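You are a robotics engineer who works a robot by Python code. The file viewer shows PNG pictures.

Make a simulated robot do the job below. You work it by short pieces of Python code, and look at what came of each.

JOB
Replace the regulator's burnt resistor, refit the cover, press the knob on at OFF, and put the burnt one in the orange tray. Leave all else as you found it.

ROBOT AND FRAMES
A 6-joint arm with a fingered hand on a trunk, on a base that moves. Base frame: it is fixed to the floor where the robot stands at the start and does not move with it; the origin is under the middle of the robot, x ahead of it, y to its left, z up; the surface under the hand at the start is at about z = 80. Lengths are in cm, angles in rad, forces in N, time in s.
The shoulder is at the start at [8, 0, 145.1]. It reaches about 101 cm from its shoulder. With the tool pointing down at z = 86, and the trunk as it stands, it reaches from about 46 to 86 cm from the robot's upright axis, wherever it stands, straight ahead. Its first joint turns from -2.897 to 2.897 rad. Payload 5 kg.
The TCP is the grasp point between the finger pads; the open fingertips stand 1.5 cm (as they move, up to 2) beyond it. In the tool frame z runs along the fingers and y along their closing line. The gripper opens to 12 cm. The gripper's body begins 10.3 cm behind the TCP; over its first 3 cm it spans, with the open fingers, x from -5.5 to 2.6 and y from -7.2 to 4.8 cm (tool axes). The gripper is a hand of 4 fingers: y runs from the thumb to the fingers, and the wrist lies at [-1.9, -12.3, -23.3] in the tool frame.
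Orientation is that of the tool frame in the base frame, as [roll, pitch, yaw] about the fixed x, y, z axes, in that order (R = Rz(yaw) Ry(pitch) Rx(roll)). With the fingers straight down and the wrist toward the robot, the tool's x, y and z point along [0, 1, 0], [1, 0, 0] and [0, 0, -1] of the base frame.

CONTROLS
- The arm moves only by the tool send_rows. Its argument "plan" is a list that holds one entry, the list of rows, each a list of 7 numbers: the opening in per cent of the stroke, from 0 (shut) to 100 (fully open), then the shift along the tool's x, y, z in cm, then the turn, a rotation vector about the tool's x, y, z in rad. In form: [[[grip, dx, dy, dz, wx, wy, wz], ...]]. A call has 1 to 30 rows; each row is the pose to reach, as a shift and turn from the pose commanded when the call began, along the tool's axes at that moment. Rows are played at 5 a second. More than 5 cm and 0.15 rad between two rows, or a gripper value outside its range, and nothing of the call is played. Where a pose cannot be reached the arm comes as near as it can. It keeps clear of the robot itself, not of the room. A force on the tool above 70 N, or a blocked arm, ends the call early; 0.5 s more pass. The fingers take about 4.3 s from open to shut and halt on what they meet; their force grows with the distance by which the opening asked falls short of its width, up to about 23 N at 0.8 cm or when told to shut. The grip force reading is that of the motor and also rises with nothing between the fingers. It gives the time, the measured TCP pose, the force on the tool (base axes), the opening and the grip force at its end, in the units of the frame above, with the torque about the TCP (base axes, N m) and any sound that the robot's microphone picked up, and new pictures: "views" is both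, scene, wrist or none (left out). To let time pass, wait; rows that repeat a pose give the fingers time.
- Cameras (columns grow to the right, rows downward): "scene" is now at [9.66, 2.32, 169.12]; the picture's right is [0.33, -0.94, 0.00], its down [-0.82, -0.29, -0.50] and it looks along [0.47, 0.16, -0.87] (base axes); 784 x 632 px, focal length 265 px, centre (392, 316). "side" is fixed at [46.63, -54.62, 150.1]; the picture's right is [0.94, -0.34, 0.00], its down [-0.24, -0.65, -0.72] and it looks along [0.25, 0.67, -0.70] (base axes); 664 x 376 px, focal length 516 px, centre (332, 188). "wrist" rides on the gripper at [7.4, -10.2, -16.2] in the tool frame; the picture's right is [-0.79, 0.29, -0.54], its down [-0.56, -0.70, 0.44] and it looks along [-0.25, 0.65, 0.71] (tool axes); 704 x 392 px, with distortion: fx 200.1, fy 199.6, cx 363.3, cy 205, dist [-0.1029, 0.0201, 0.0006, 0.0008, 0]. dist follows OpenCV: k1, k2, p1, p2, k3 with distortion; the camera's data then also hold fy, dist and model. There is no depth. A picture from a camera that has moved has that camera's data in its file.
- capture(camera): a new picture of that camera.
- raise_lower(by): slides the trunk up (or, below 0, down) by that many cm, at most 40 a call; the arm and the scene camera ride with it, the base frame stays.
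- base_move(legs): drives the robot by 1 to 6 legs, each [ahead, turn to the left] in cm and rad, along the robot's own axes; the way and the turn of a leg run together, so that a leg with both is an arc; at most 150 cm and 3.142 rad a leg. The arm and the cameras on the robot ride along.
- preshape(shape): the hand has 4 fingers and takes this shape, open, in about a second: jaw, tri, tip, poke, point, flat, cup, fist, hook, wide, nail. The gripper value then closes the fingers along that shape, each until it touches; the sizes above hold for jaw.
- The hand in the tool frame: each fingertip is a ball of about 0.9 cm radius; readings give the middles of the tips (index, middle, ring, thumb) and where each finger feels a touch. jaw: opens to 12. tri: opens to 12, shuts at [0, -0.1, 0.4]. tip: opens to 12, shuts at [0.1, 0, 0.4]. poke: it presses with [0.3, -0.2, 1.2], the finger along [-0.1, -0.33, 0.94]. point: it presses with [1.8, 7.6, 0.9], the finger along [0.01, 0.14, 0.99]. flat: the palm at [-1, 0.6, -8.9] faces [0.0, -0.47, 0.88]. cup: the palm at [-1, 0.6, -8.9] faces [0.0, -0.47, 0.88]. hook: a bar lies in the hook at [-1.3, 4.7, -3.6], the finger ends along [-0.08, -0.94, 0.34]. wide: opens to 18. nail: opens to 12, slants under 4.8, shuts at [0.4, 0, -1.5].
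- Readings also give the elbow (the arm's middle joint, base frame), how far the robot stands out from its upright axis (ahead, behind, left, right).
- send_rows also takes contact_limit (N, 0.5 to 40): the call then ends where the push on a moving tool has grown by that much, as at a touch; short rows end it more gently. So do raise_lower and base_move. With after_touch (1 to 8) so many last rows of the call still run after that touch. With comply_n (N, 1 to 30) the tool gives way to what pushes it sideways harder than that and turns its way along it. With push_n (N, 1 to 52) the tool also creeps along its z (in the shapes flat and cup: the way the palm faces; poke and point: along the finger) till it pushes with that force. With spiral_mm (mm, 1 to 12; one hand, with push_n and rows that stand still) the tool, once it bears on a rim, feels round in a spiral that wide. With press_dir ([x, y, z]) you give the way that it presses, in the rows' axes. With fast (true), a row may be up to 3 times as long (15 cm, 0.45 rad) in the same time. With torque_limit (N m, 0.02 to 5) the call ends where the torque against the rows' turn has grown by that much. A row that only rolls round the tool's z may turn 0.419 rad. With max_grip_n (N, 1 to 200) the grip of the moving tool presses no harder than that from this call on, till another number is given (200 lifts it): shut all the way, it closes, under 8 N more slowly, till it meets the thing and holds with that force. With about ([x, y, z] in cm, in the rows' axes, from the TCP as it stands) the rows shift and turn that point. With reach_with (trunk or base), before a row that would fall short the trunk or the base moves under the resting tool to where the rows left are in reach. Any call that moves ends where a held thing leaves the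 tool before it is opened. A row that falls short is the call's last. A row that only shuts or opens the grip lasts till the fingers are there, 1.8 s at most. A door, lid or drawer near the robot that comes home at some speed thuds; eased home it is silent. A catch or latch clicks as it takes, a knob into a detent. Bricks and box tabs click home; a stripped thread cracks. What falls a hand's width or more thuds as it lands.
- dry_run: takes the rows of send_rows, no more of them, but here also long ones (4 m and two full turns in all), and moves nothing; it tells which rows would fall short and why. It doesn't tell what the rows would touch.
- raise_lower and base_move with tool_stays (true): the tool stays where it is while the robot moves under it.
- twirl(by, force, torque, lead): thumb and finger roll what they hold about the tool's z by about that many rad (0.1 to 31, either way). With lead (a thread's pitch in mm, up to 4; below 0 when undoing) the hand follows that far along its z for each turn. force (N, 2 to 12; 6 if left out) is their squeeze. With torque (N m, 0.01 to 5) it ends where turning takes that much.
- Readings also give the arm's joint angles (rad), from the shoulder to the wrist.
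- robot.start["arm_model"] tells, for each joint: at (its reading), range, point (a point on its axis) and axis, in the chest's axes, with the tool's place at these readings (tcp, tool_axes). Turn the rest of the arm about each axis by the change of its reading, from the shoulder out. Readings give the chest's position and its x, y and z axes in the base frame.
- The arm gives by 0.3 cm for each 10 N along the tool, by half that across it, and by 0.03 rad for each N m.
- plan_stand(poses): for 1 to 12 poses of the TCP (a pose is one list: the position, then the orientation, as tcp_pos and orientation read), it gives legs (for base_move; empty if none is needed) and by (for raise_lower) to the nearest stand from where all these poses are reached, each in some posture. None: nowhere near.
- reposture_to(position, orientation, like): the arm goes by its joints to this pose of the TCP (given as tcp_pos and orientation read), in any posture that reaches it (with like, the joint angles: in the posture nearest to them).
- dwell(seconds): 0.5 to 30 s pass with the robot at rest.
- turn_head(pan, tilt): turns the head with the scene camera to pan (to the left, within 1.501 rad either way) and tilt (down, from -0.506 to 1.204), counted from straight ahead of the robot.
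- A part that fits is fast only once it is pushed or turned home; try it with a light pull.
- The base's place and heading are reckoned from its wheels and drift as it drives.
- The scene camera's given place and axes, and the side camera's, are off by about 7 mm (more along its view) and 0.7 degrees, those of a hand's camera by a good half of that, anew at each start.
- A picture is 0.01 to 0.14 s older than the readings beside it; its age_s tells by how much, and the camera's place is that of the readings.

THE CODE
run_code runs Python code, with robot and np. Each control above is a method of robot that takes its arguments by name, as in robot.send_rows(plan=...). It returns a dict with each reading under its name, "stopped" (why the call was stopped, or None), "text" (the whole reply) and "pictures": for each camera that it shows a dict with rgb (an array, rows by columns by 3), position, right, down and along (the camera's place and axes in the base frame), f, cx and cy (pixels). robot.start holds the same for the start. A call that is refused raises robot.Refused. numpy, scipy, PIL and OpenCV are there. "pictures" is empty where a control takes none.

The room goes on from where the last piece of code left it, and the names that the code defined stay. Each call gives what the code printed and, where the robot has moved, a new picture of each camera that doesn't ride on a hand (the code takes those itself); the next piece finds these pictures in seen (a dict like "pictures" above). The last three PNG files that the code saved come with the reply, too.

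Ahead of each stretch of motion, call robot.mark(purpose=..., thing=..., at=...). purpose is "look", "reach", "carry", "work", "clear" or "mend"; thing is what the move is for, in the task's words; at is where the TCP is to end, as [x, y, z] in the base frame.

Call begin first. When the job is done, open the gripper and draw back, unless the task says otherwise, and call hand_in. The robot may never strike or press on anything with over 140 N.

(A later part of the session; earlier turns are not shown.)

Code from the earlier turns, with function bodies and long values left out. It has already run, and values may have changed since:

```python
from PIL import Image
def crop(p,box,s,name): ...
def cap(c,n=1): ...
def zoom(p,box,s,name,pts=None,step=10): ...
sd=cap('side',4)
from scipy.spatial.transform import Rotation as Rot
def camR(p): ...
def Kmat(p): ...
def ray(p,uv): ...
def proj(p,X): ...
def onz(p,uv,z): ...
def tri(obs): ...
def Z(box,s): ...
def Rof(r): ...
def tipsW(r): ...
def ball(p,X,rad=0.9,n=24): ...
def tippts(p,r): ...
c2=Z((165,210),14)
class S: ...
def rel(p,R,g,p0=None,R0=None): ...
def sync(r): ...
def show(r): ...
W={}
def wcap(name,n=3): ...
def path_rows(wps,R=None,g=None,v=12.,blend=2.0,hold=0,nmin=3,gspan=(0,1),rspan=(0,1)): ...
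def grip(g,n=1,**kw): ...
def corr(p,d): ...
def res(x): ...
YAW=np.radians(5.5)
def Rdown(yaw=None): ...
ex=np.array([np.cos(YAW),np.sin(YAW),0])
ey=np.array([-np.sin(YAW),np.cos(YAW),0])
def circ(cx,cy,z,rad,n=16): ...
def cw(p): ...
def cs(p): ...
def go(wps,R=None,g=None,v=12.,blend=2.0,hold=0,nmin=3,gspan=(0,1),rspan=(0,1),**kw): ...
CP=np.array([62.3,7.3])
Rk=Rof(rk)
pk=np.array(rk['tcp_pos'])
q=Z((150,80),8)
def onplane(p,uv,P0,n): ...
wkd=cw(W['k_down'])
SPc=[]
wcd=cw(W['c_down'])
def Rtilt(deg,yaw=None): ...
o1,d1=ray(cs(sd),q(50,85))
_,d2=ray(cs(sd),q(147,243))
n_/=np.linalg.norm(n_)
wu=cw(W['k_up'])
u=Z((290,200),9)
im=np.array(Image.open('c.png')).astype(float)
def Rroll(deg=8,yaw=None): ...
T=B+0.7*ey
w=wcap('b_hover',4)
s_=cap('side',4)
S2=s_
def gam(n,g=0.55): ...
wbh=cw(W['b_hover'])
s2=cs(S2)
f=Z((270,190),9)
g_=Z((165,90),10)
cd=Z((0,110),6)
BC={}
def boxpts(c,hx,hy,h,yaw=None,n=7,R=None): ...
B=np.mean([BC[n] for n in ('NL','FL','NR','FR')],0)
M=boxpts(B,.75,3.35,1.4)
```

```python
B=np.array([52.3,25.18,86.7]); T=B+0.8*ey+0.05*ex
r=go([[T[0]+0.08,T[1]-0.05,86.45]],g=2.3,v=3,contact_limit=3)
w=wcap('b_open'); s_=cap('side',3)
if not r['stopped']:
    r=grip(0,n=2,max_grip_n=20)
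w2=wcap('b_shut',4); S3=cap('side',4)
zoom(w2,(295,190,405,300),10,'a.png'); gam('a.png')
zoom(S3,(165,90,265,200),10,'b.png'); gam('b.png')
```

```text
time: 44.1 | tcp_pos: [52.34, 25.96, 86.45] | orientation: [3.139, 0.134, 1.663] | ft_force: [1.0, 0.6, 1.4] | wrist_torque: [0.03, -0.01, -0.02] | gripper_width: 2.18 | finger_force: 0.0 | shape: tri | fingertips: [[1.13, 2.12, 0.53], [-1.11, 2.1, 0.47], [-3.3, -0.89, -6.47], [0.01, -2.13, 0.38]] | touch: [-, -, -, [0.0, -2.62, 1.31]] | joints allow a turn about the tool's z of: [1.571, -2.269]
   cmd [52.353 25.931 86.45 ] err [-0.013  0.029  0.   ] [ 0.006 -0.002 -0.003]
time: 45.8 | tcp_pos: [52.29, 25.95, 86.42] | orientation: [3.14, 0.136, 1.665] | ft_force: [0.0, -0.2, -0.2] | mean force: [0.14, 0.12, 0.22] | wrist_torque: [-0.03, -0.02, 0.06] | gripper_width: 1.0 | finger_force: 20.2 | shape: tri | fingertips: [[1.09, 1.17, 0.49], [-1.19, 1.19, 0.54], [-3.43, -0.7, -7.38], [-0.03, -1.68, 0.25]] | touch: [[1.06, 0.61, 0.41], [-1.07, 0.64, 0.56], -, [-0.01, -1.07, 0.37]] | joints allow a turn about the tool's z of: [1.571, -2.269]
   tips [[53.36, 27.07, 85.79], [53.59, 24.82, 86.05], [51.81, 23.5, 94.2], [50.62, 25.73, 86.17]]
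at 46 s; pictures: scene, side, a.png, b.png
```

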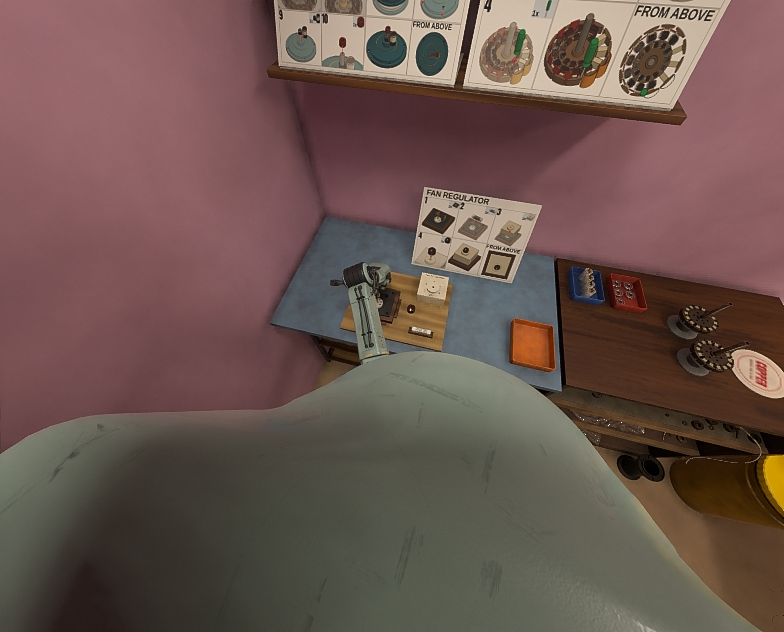

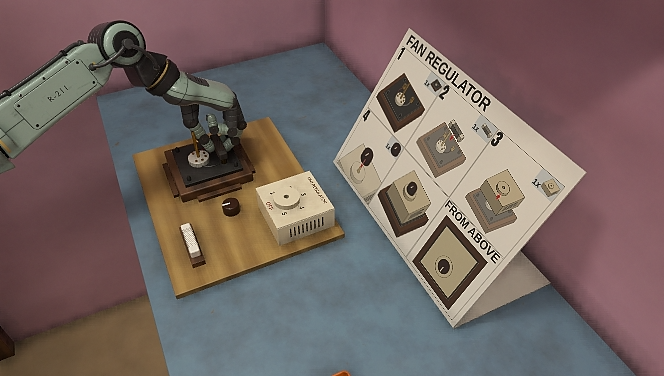

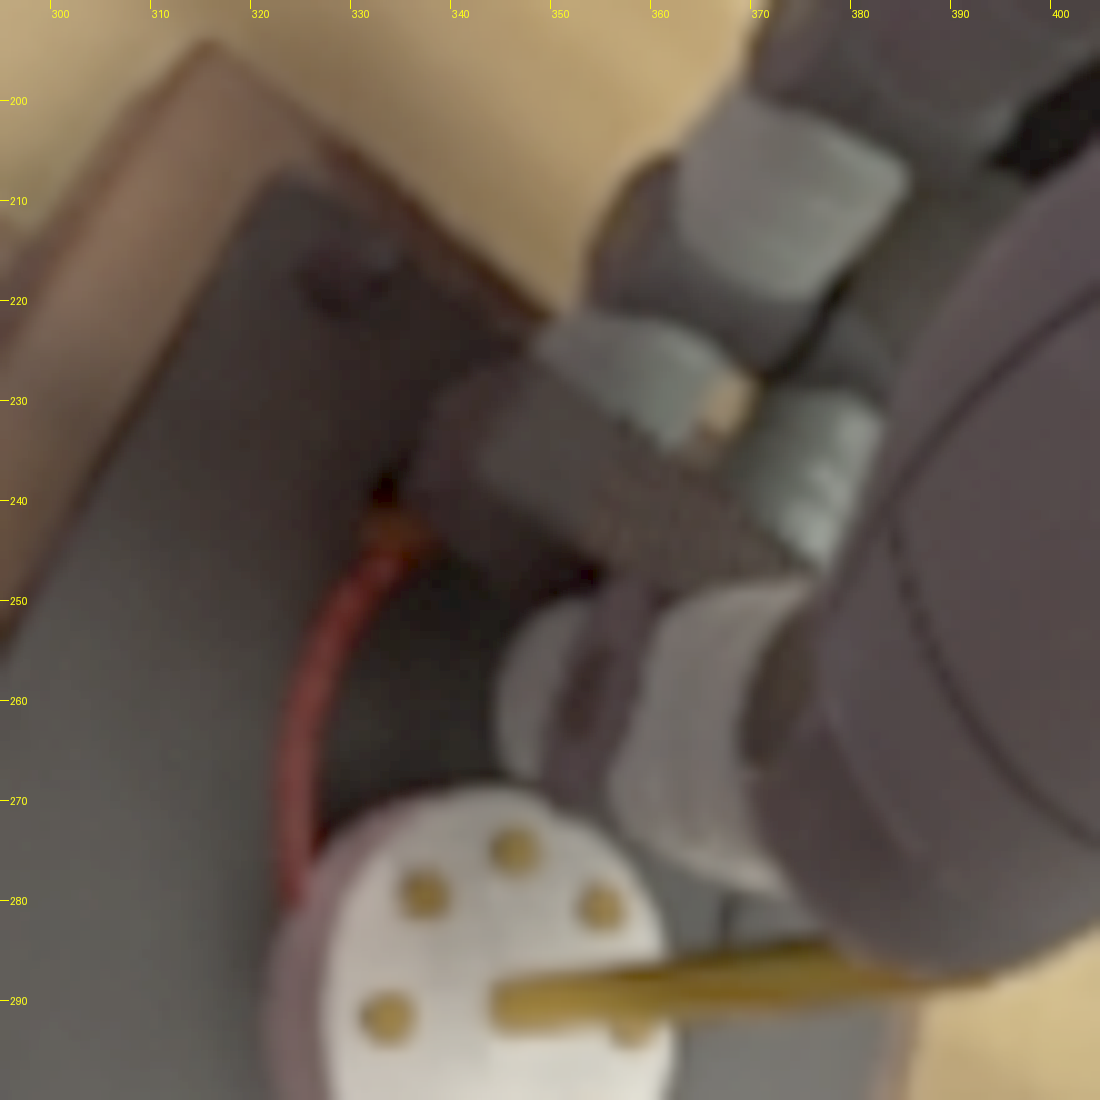

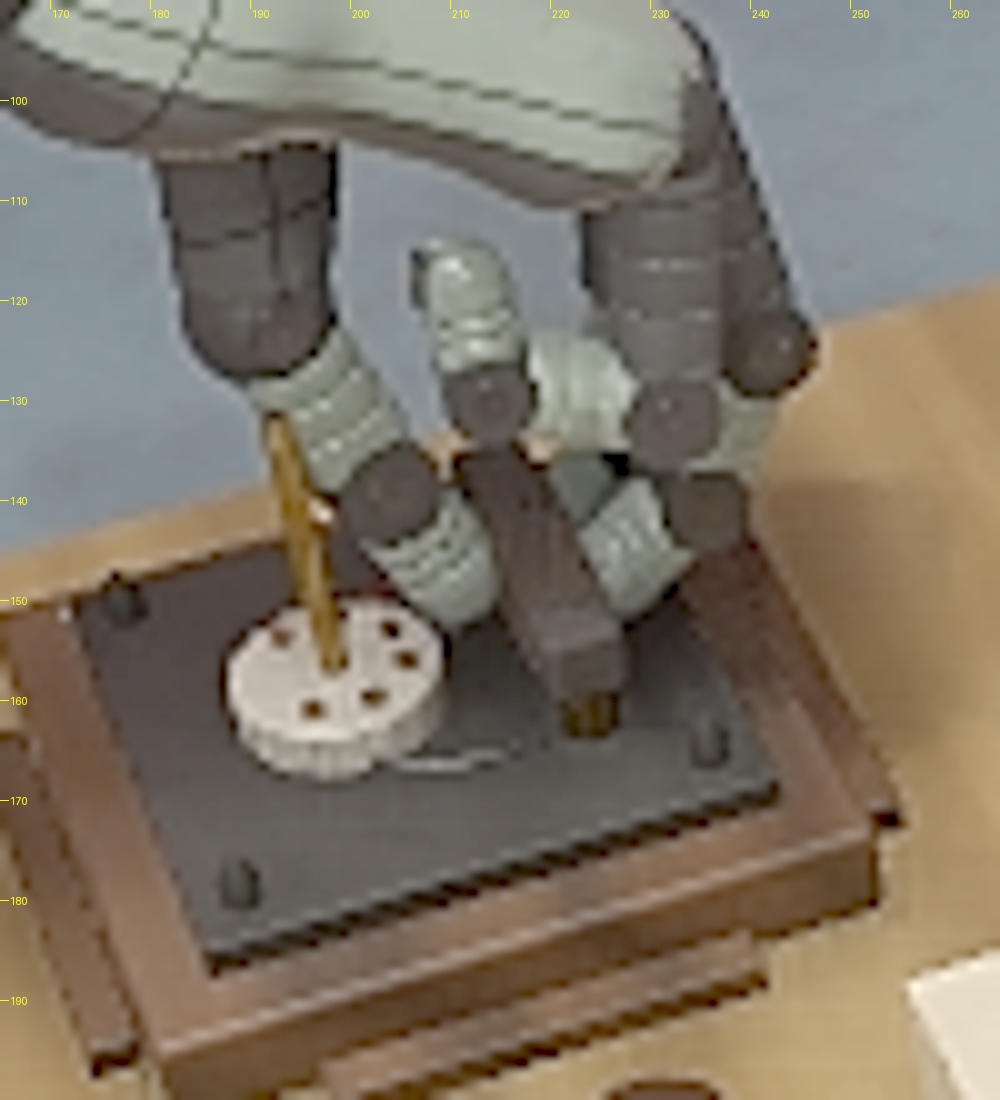

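```python
BR=dict(cmd=S.p.copy(),R=S.R.copy(),r=S.r)
robot.mark(purpose='work',thing='burnt resistor',at=[S.p[0],S.p[1],89.5])
r=go([[S.p[0]-0.1,S.p[1],89.5]],v=1.6,contact_limit=25)
w=wcap('b_up',4); S4=cap('side',4)
zoom(w,(295,190,405,300),10,'a.png'); gam('a.png')
zoom(S4,(165,90,265,200),10,'b.png'); gam('b.png')
```

```text
time: 48.2 | tcp_pos: [52.24, 25.99, 89.65] | orientation: [3.14, 0.136, 1.665] | ft_force: [0.1, -0.3, -0.3] | wrist_torque: [0.04, 0.03, 0.0] | gripper_width: 0.94 | finger_force: 19.6 | shape: tri | fingertips: [[1.16, 1.35, 0.44], [-1.19, 1.19, 0.54], [-3.27, -0.53, -7.64], [-0.03, -1.68, 0.25]] | touch: [[1.03, 0.56, 0.36], [-1.19, 0.56, 0.53], -, [-0.02, -0.98, 0.3]] | joints allow a turn about the tool's z of: [1.745, -2.269] | heard: pop
   cmd [52.253 25.931 89.5  ] err [-0.013  0.059  0.15 ] [ 0.004 -0.001 -0.002]
at 48 s; pictures: scene, side, a.png, b.png
```

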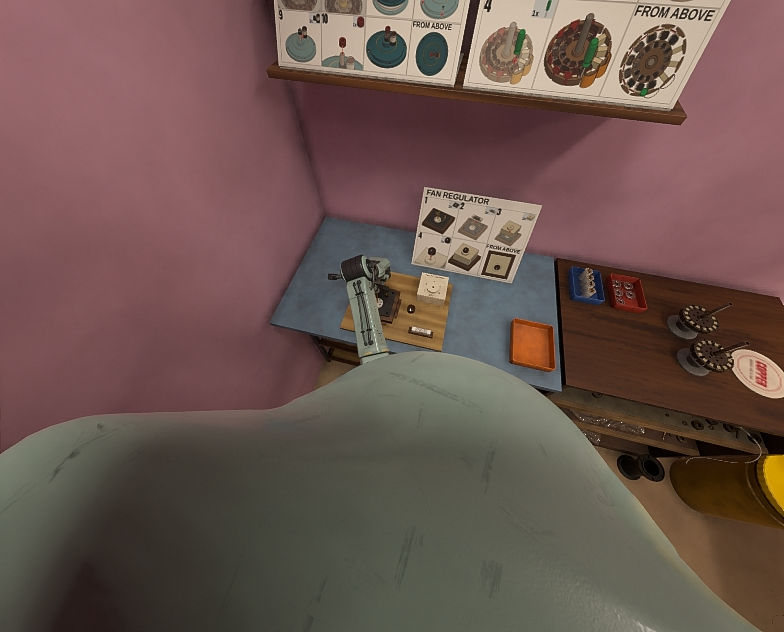

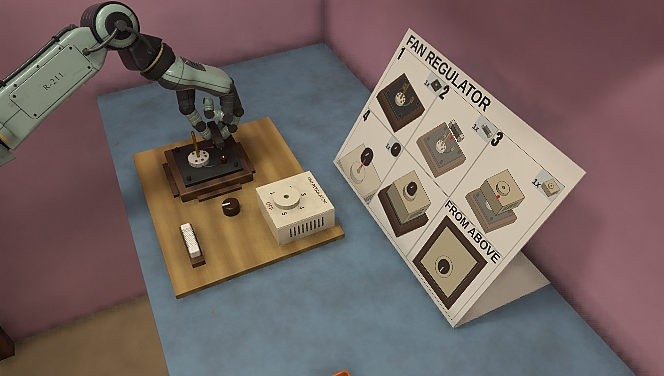

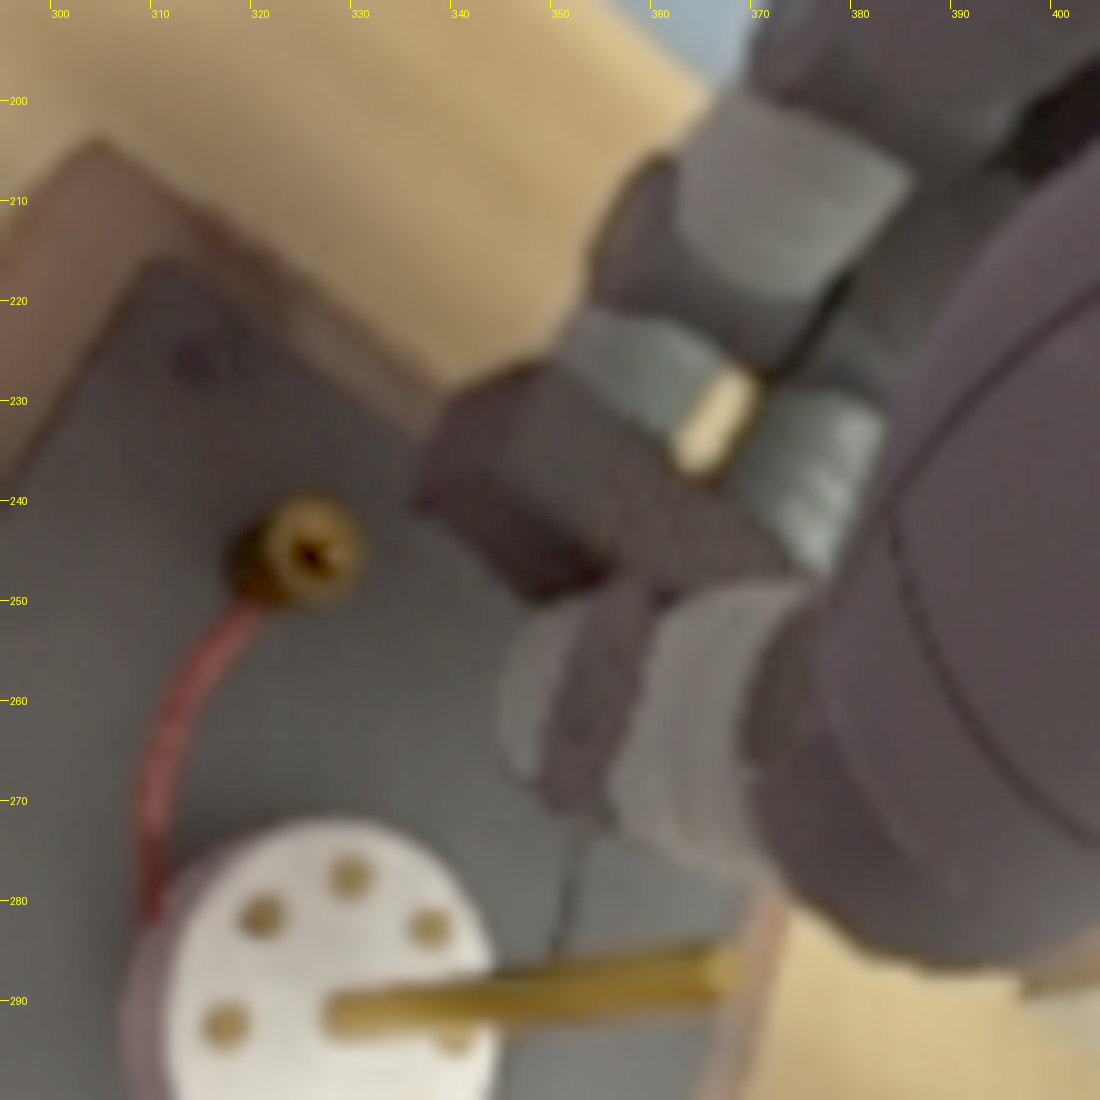

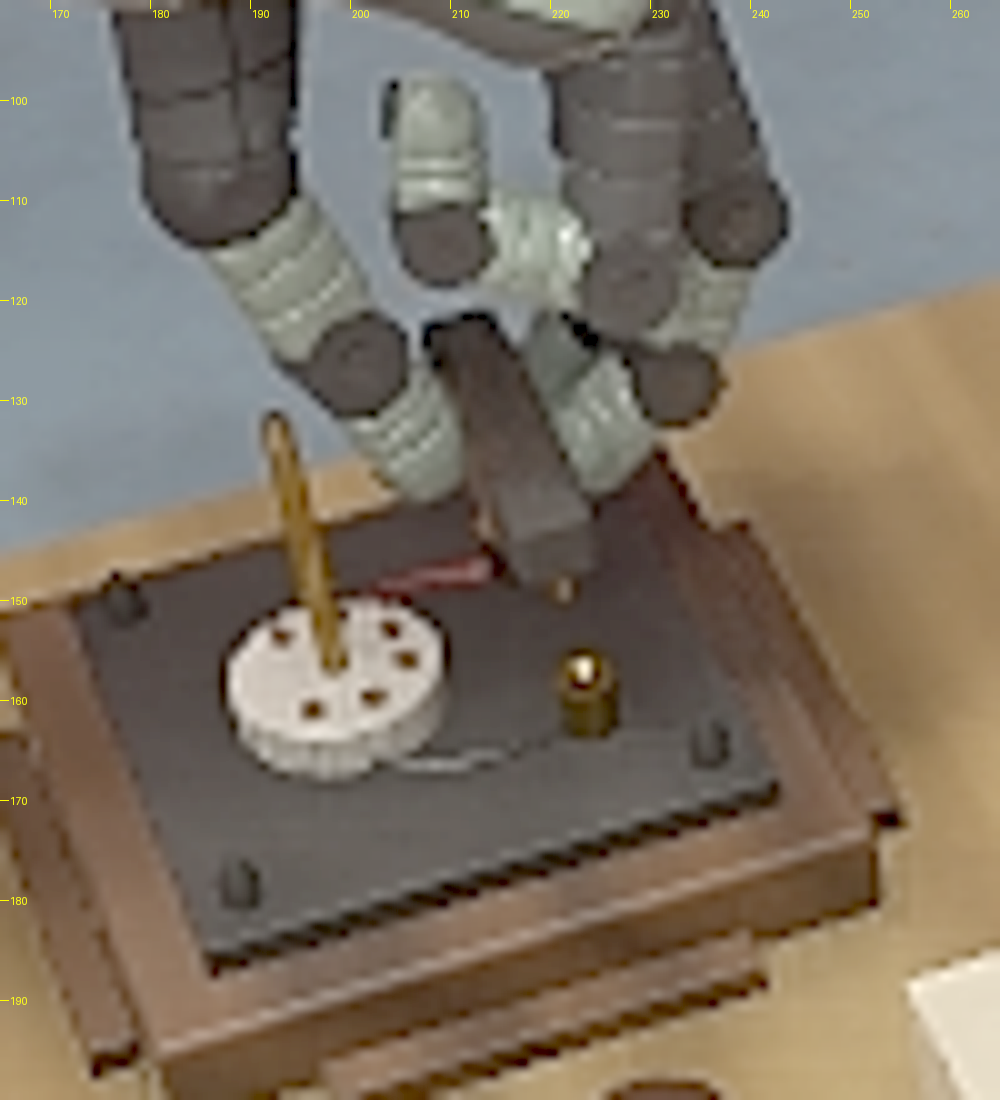

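```python
BP=np.array([63.3,21.8])
robot.mark(purpose='carry',thing='burnt resistor',at=[*BP,83.0])
r=go([[*BP,89.8],[*BP,84.0]],v=10,blend=3.5)
r=go([[*BP,82.4]],v=1.2,contact_limit=2.0)
wcap('b_down')
robot.mark(purpose='clear',thing='burnt resistor',at=[*BP,83.0])
r=go([S.p+[0,0,0.02]],g=4.2,nmin=7)
w=wcap('b_rel'); S5=cap('side',4)
zoom(w,(295,190,405,300),8,'a.png'); gam('a.png')
zoom(S5,(165,90,325,220),7,'b.png'); gam('b.png')
zoom(w,(0,130,330,392),4,'c.png',step=20); gam('c.png')
```

```text
time: 50.2 | tcp_pos: [63.15, 21.76, 83.89] | orientation: [-3.14, 0.139, 1.665] | ft_force: [0.1, -0.7, 0.3] | wrist_torque: [0.0, 0.02, 0.01] | gripper_width: 0.88 | finger_force: 19.7 | shape: tri | fingertips: [[1.11, 1.29, 0.55], [-1.19, 1.19, 0.54], [-3.27, -0.53, -7.64], [-0.03, -1.68, 0.25]] | touch: [[1.04, 0.64, 0.55], [-1.22, 0.56, 0.55], -, [0.06, -0.95, 0.25]] | joints allow a turn about the tool's z of: [0.873, -1.222]
   cmd [63.3 21.8 84. ] err [-0.15 -0.04 -0.11] [ 0.     0.002 -0.002]
time: 51.8 | tcp_pos: [63.39, 21.83, 83.28] | orientation: [3.142, 0.139, 1.665] | ft_force: [-0.1, 0.0, 1.2] | wrist_torque: [-0.02, 0.01, 0.0] | gripper_width: 0.89 | finger_force: 20.0 | shape: tri | fingertips: [[1.11, 1.29, 0.55], [-1.19, 1.19, 0.54], [-3.27, -0.53, -7.64], [-0.03, -1.68, 0.25]] | touch: [[1.05, 0.62, 0.43], [-1.19, 0.54, 0.49], -, [0.03, -1.02, 0.31]] | joints allow a turn about the tool's z of: [0.873, -1.222] | stopped in row 5: the force on the tool changed by as much as was asked; the commanded pose now lies on the row's line, as far along as the tool got
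   cmd [63.3   21.8   83.278] err [0.09  0.03  0.002] [ 0.001  0.    -0.002]
time: 55.3 | tcp_pos: [63.03, 21.9, 83.24] | orientation: [-3.141, 0.136, 1.663] | ft_force: [-0.2, -0.8, 0.6] | mean force: [0.14, 0.08, 0.06] | wrist_torque: [0.03, 0.0, -0.01] | gripper_width: 3.88 | finger_force: 0.1 | shape: tri | fingertips: [[1.05, 2.87, 0.51], [-1.07, 2.98, 0.51], [-3.32, -0.81, -6.63], [0.0, -3.03, 0.42]] | joints allow a turn about the tool's z of: [0.873, -1.222]
   cmd [63.3   21.8   83.298] err [-0.27   0.1   -0.058] [ 0.004  0.001 -0.004]
at 55 s; pictures: scene, side, a.png, b.png, c.png
```

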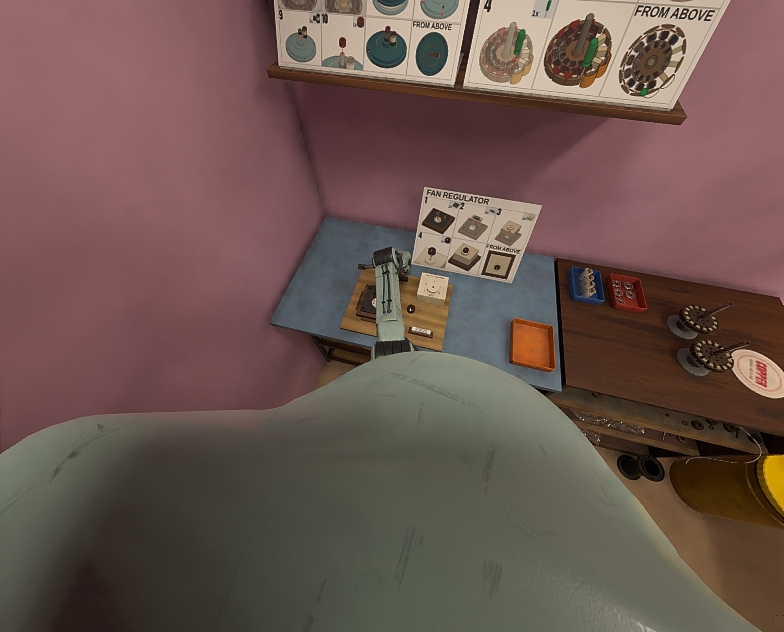

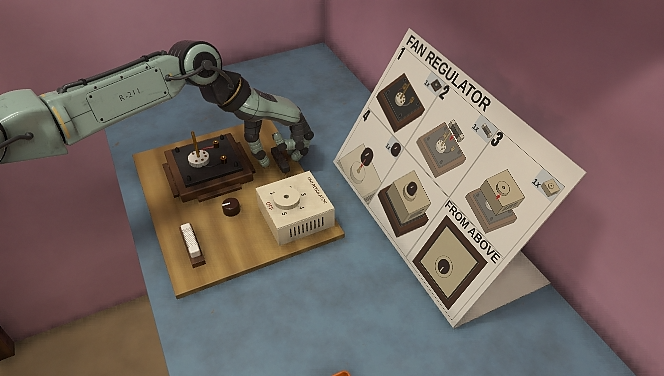

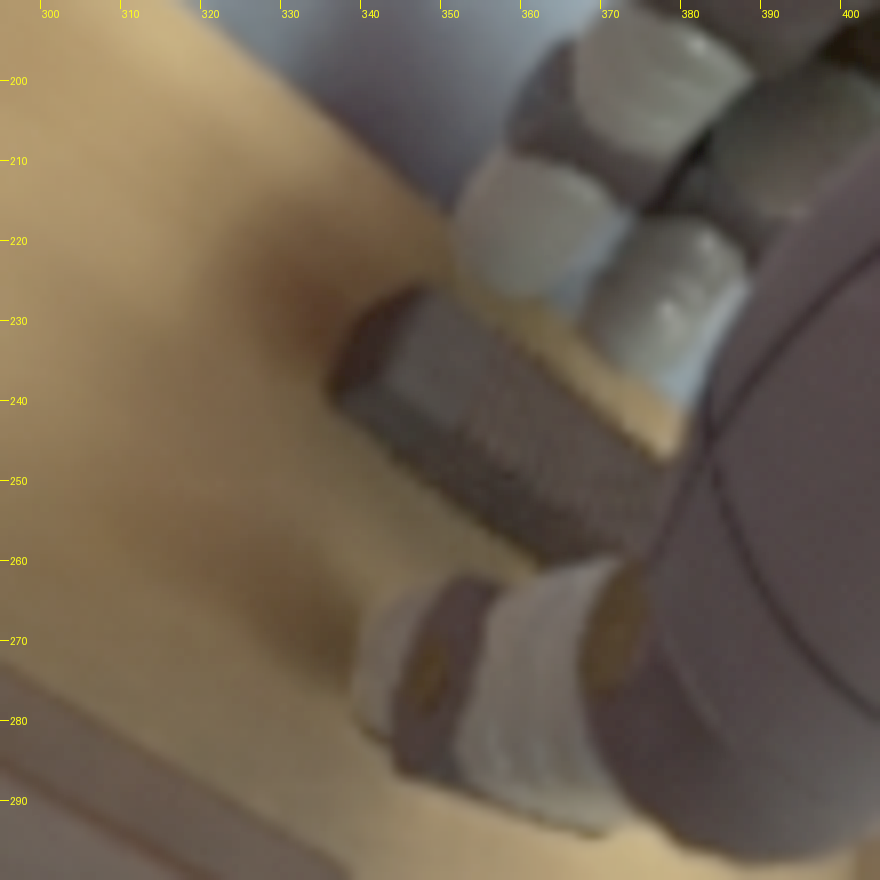

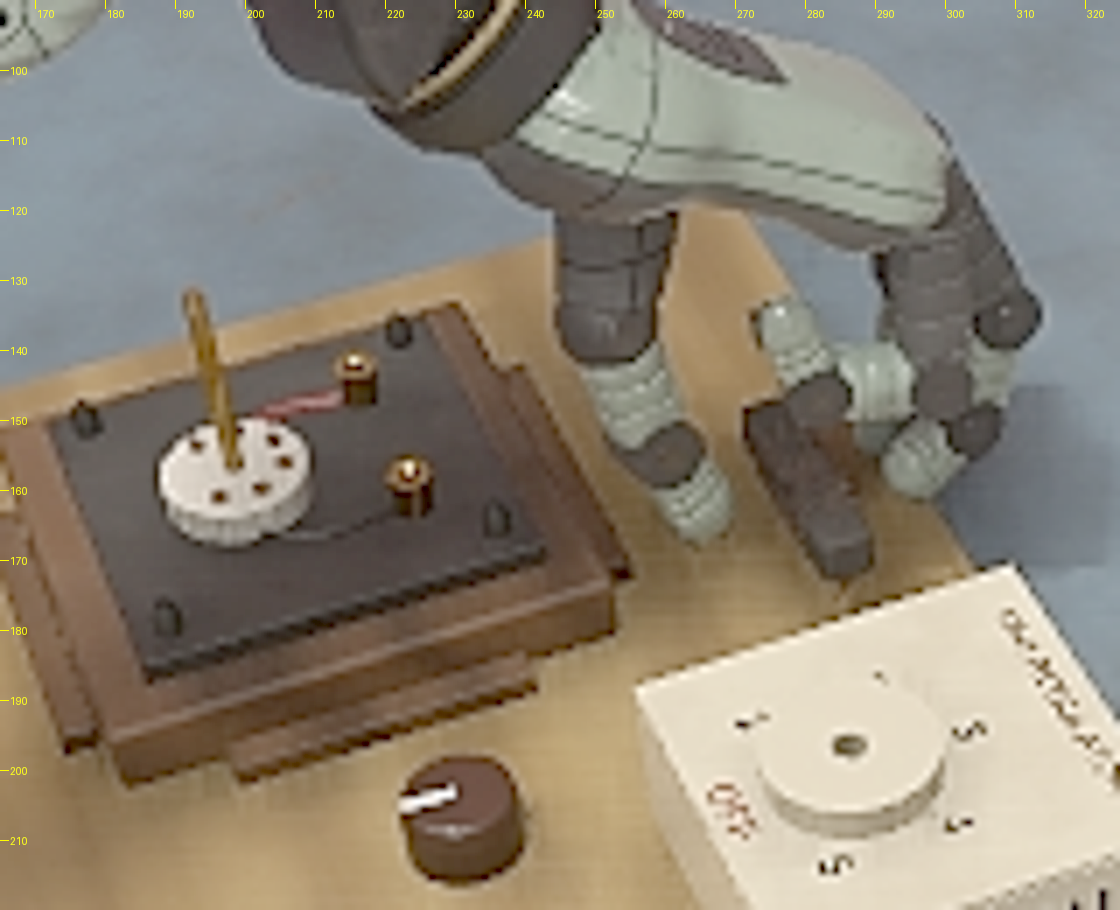

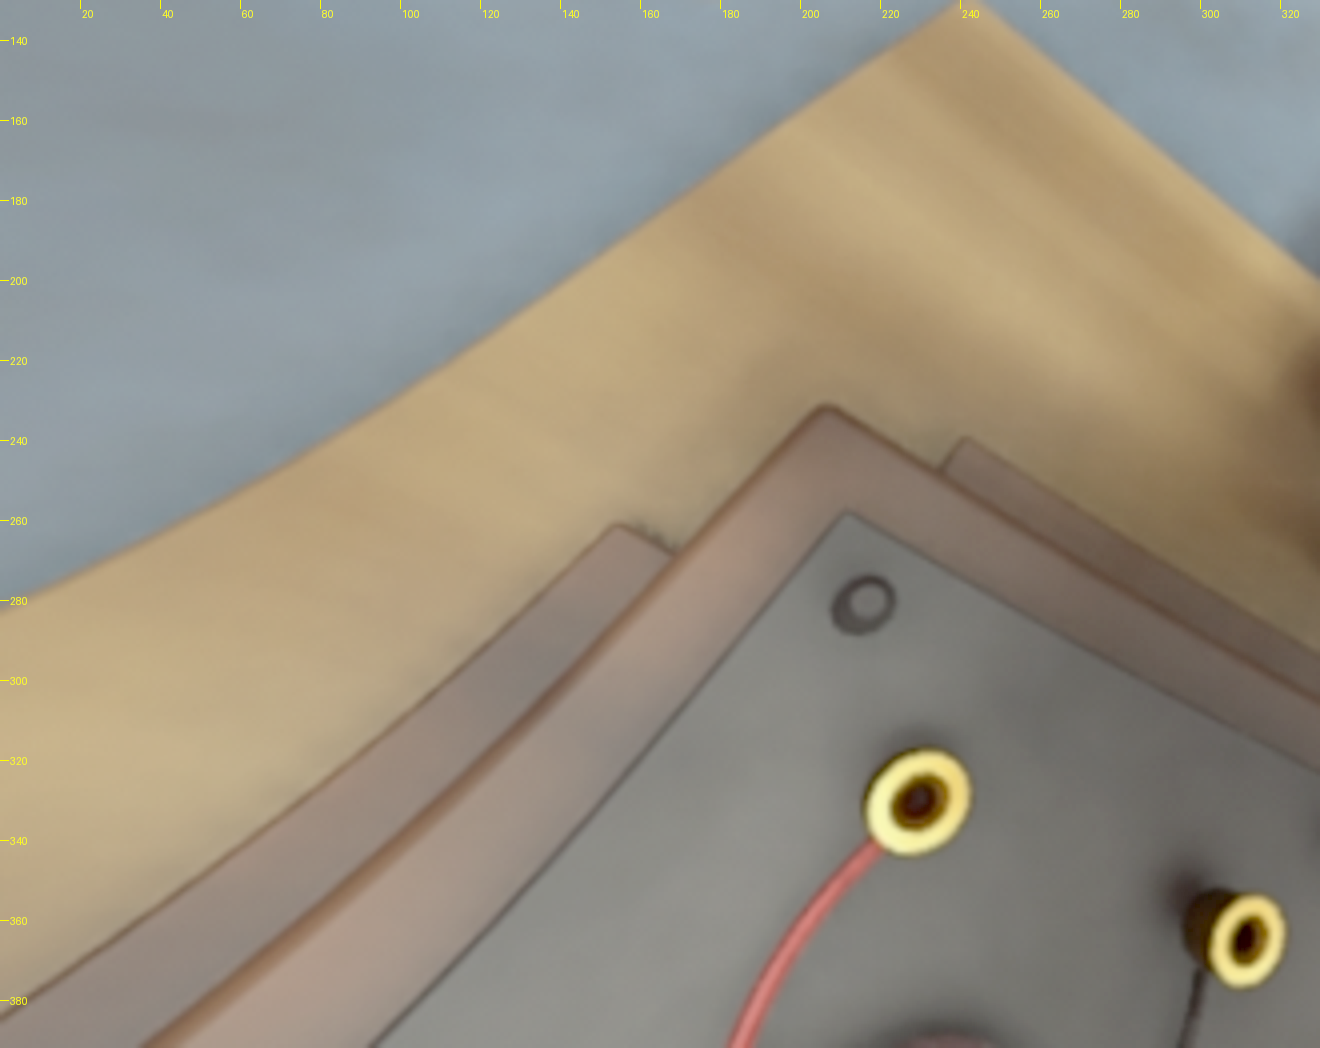

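```python
wbr=cw(W['b_rel']); m=Z((0,130),4); n5=Z((165,90),7); wbu=cw(W['b_up']); z10=Z((295,190),10)
SL=tri([(wbr,m(918,801)),(cs(S5),n5(354,365)),(wbu,z10(314,551))]); SR=tri([(wbr,m(1247,940)),(cs(S5),n5(408,470))]); print(SL,SR)
print(tri([(wbr,m(918,801)),(wbu,z10(314,551))]))
for z in (85.3,85.45):
    A_,B_=onz(wbr,m(918,801),z),onz(wbr,m(1247,940),z); print(A_,B_,np.linalg.norm(A_-B_),np.degrees(np.arctan2(B_[0]-A_[0],A_[1]-B_[1])),onz(wbu,z10(314,551),z))
SP=np.array([43.2,6.18,83.8]); T=SP+0.8*ey+0.12*ex
robot.mark(purpose='reach',thing='spare resistor',at=[T[0],T[1],83.55])
r=go([[*BP,90],[T[0],T[1],90],[T[0],T[1],86.6]],g=2.8,v=11,blend=3,gspan=(0.35,0.8))
w=wcap('s_hover',4); S6=cap('side',4)
zoom(w,(295,190,405,300),10,'a.png',proj(cw(w),boxpts(SP,.8,3.35,1.35)))
zoom(S6,(140,110,320,290),6,'b.png')
```

```text
(array([52.091, 27.823, 85.283]), array([0.124, 0.064, 0.09 ])) (array([52.619, 22.686, 85.452]), array([0.065, 0.065]))
(array([52.203, 27.714, 84.901]), array([0.015, 0.015]))
[52.202 27.772 85.3  ] [52.688 22.593 85.3  ] 5.201626987557037 5.3595664726098935 [51.981 27.866 85.3  ]
[52.204 27.799 85.45 ] [52.684 22.68  85.45 ] 5.140979943774317 5.359566472609858 [51.897 27.917 85.45 ]
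time: 58.9 | tcp_pos: [43.18, 6.99, 86.7] | orientation: [-3.141, 0.136, 1.663] | ft_force: [-0.2, -0.6, -0.1] | wrist_torque: [0.02, 0.0, -0.02] | gripper_width: 2.74 | finger_force: 0.0 | shape: tri | fingertips: [[1.08, 2.26, 0.42], [-1.13, 2.24, 0.5], [-3.32, -0.81, -6.63], [0.01, -2.37, 0.38]] | joints allow a turn about the tool's z of: [1.571, -1.92]
   cmd [43.243  6.988 86.6  ] err [-0.063  0.002  0.1  ] [ 0.004  0.001 -0.004]
at 59 s; pictures: scene, side, a.png, b.png
```

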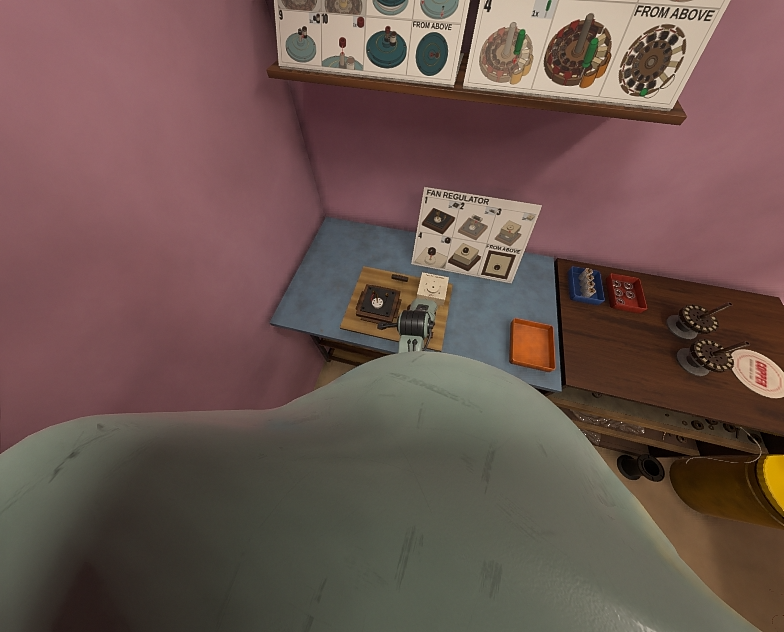

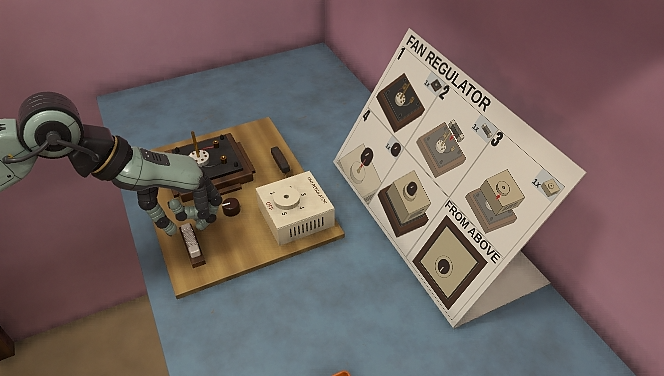

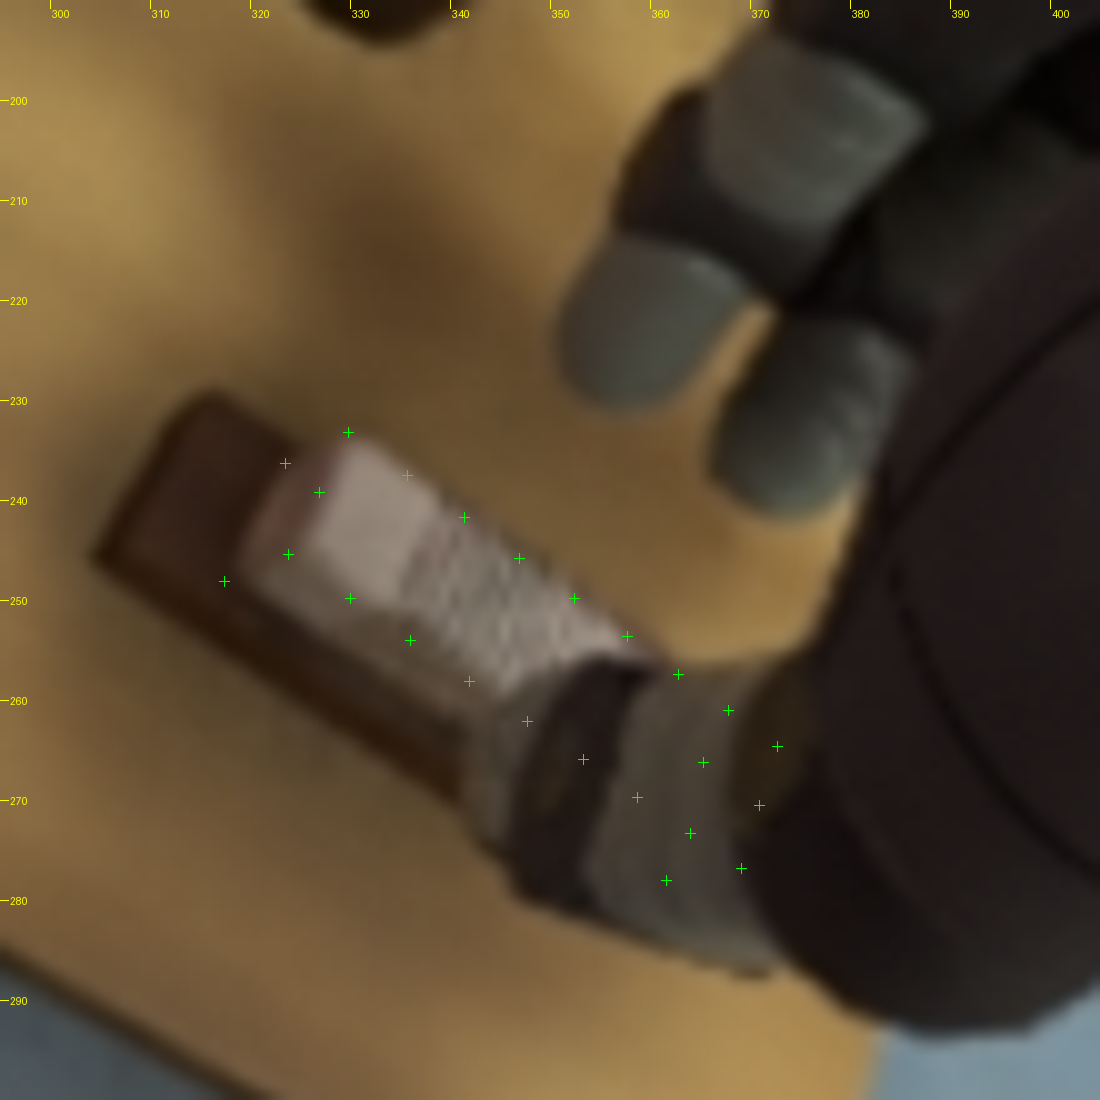

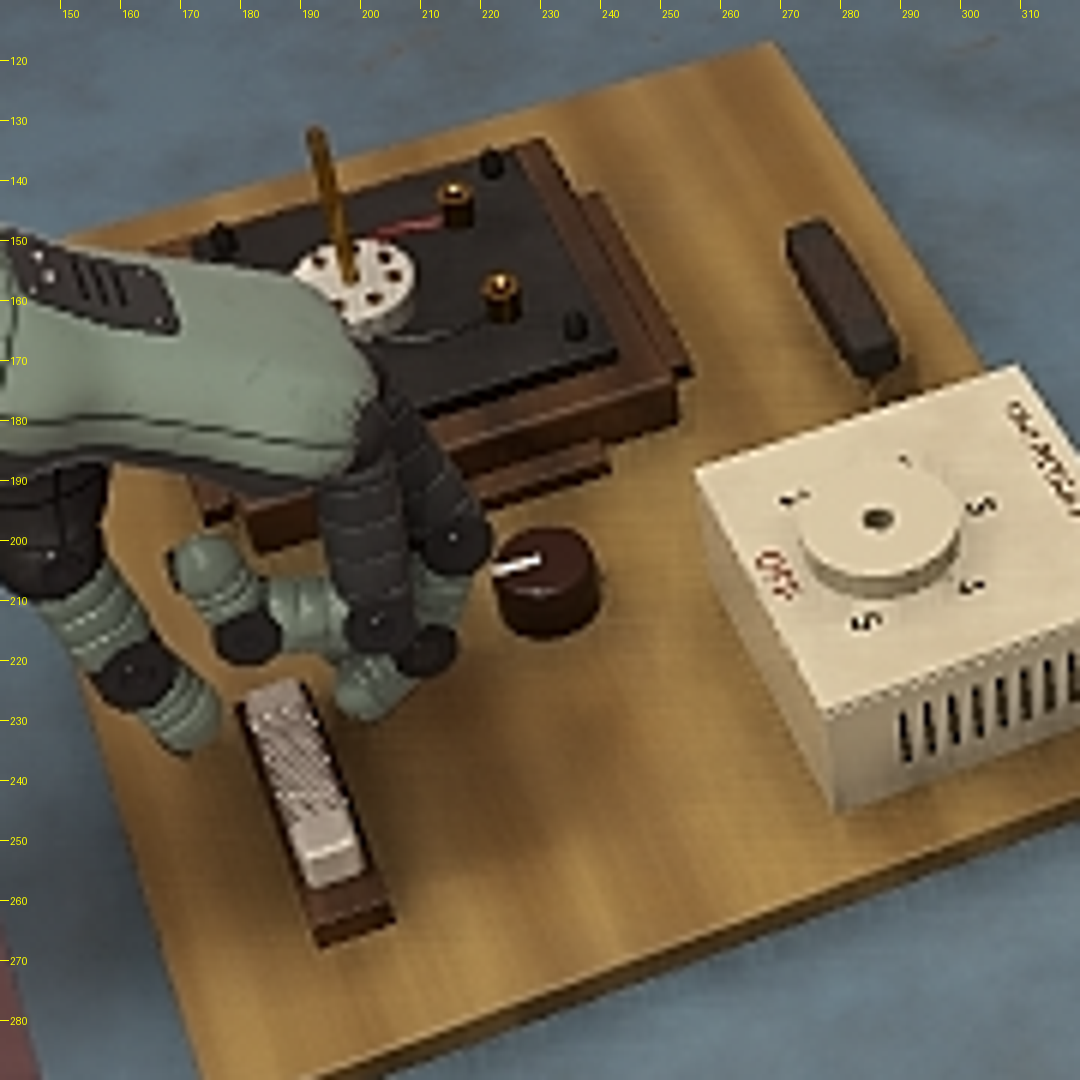

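```python
r=go([[43.24,6.9,83.55]],g=2.4,v=3,contact_limit=3)
w=wcap('s_open')
if not r['stopped']:
    r=grip(0,n=2,max_grip_n=20)
w2=wcap('s_shut',4); S7=cap('side',4)
zoom(w,(320,205,395,280),12,'a.png'); gam('a.png',.7)
zoom(w2,(320,205,395,280),12,'b.png'); gam('b.png',.7)
zoom(W['b_up'],(320,205,395,280),12,'c.png'); gam('c.png',.5)
```

```text
time: 60.8 | tcp_pos: [43.19, 7.1, 83.46] | orientation: [-3.141, 0.136, 1.663] | ft_force: [-0.5, 0.7, -0.4] | wrist_torque: [-0.02, -0.03, 0.01] | gripper_width: 2.46 | finger_force: 0.1 | shape: tri | fingertips: [[1.1, 2.1, 0.5], [-1.08, 2.07, 0.53], [-3.32, -0.81, -6.63], [0.1, -2.29, 0.41]] | joints allow a turn about the tool's z of: [1.745, -2.094]
   cmd [43.24  6.9  83.55] err [-0.05  0.2  -0.09] [ 0.004  0.001 -0.004]
time: 62.3 | tcp_pos: [43.22, 7.1, 83.47] | orientation: [-3.141, 0.136, 1.663] | ft_force: [0.9, 0.1, -0.6] | mean force: [0.45, 0.02, 0.39] | wrist_torque: [-0.02, 0.0, -0.03] | gripper_width: 1.33 | finger_force: 19.9 | shape: tri | fingertips: [[1.14, 1.4, 0.41], [-0.99, 1.52, 0.38], [-3.28, -0.78, -7.36], [0.07, -1.5, 0.33]] | touch: [[1.1, 0.85, 0.37], [-1.03, 0.83, 0.53], -, [-0.01, -0.83, 0.3]] | joints allow a turn about the tool's z of: [1.745, -2.094]
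   tips [[44.51, 8.3, 82.91], [44.83, 6.21, 83.23], [42.65, 4.79, 91.21], [41.72, 6.99, 83.13]]
at 62 s; pictures: scene, side, a.png, b.png, c.png
```

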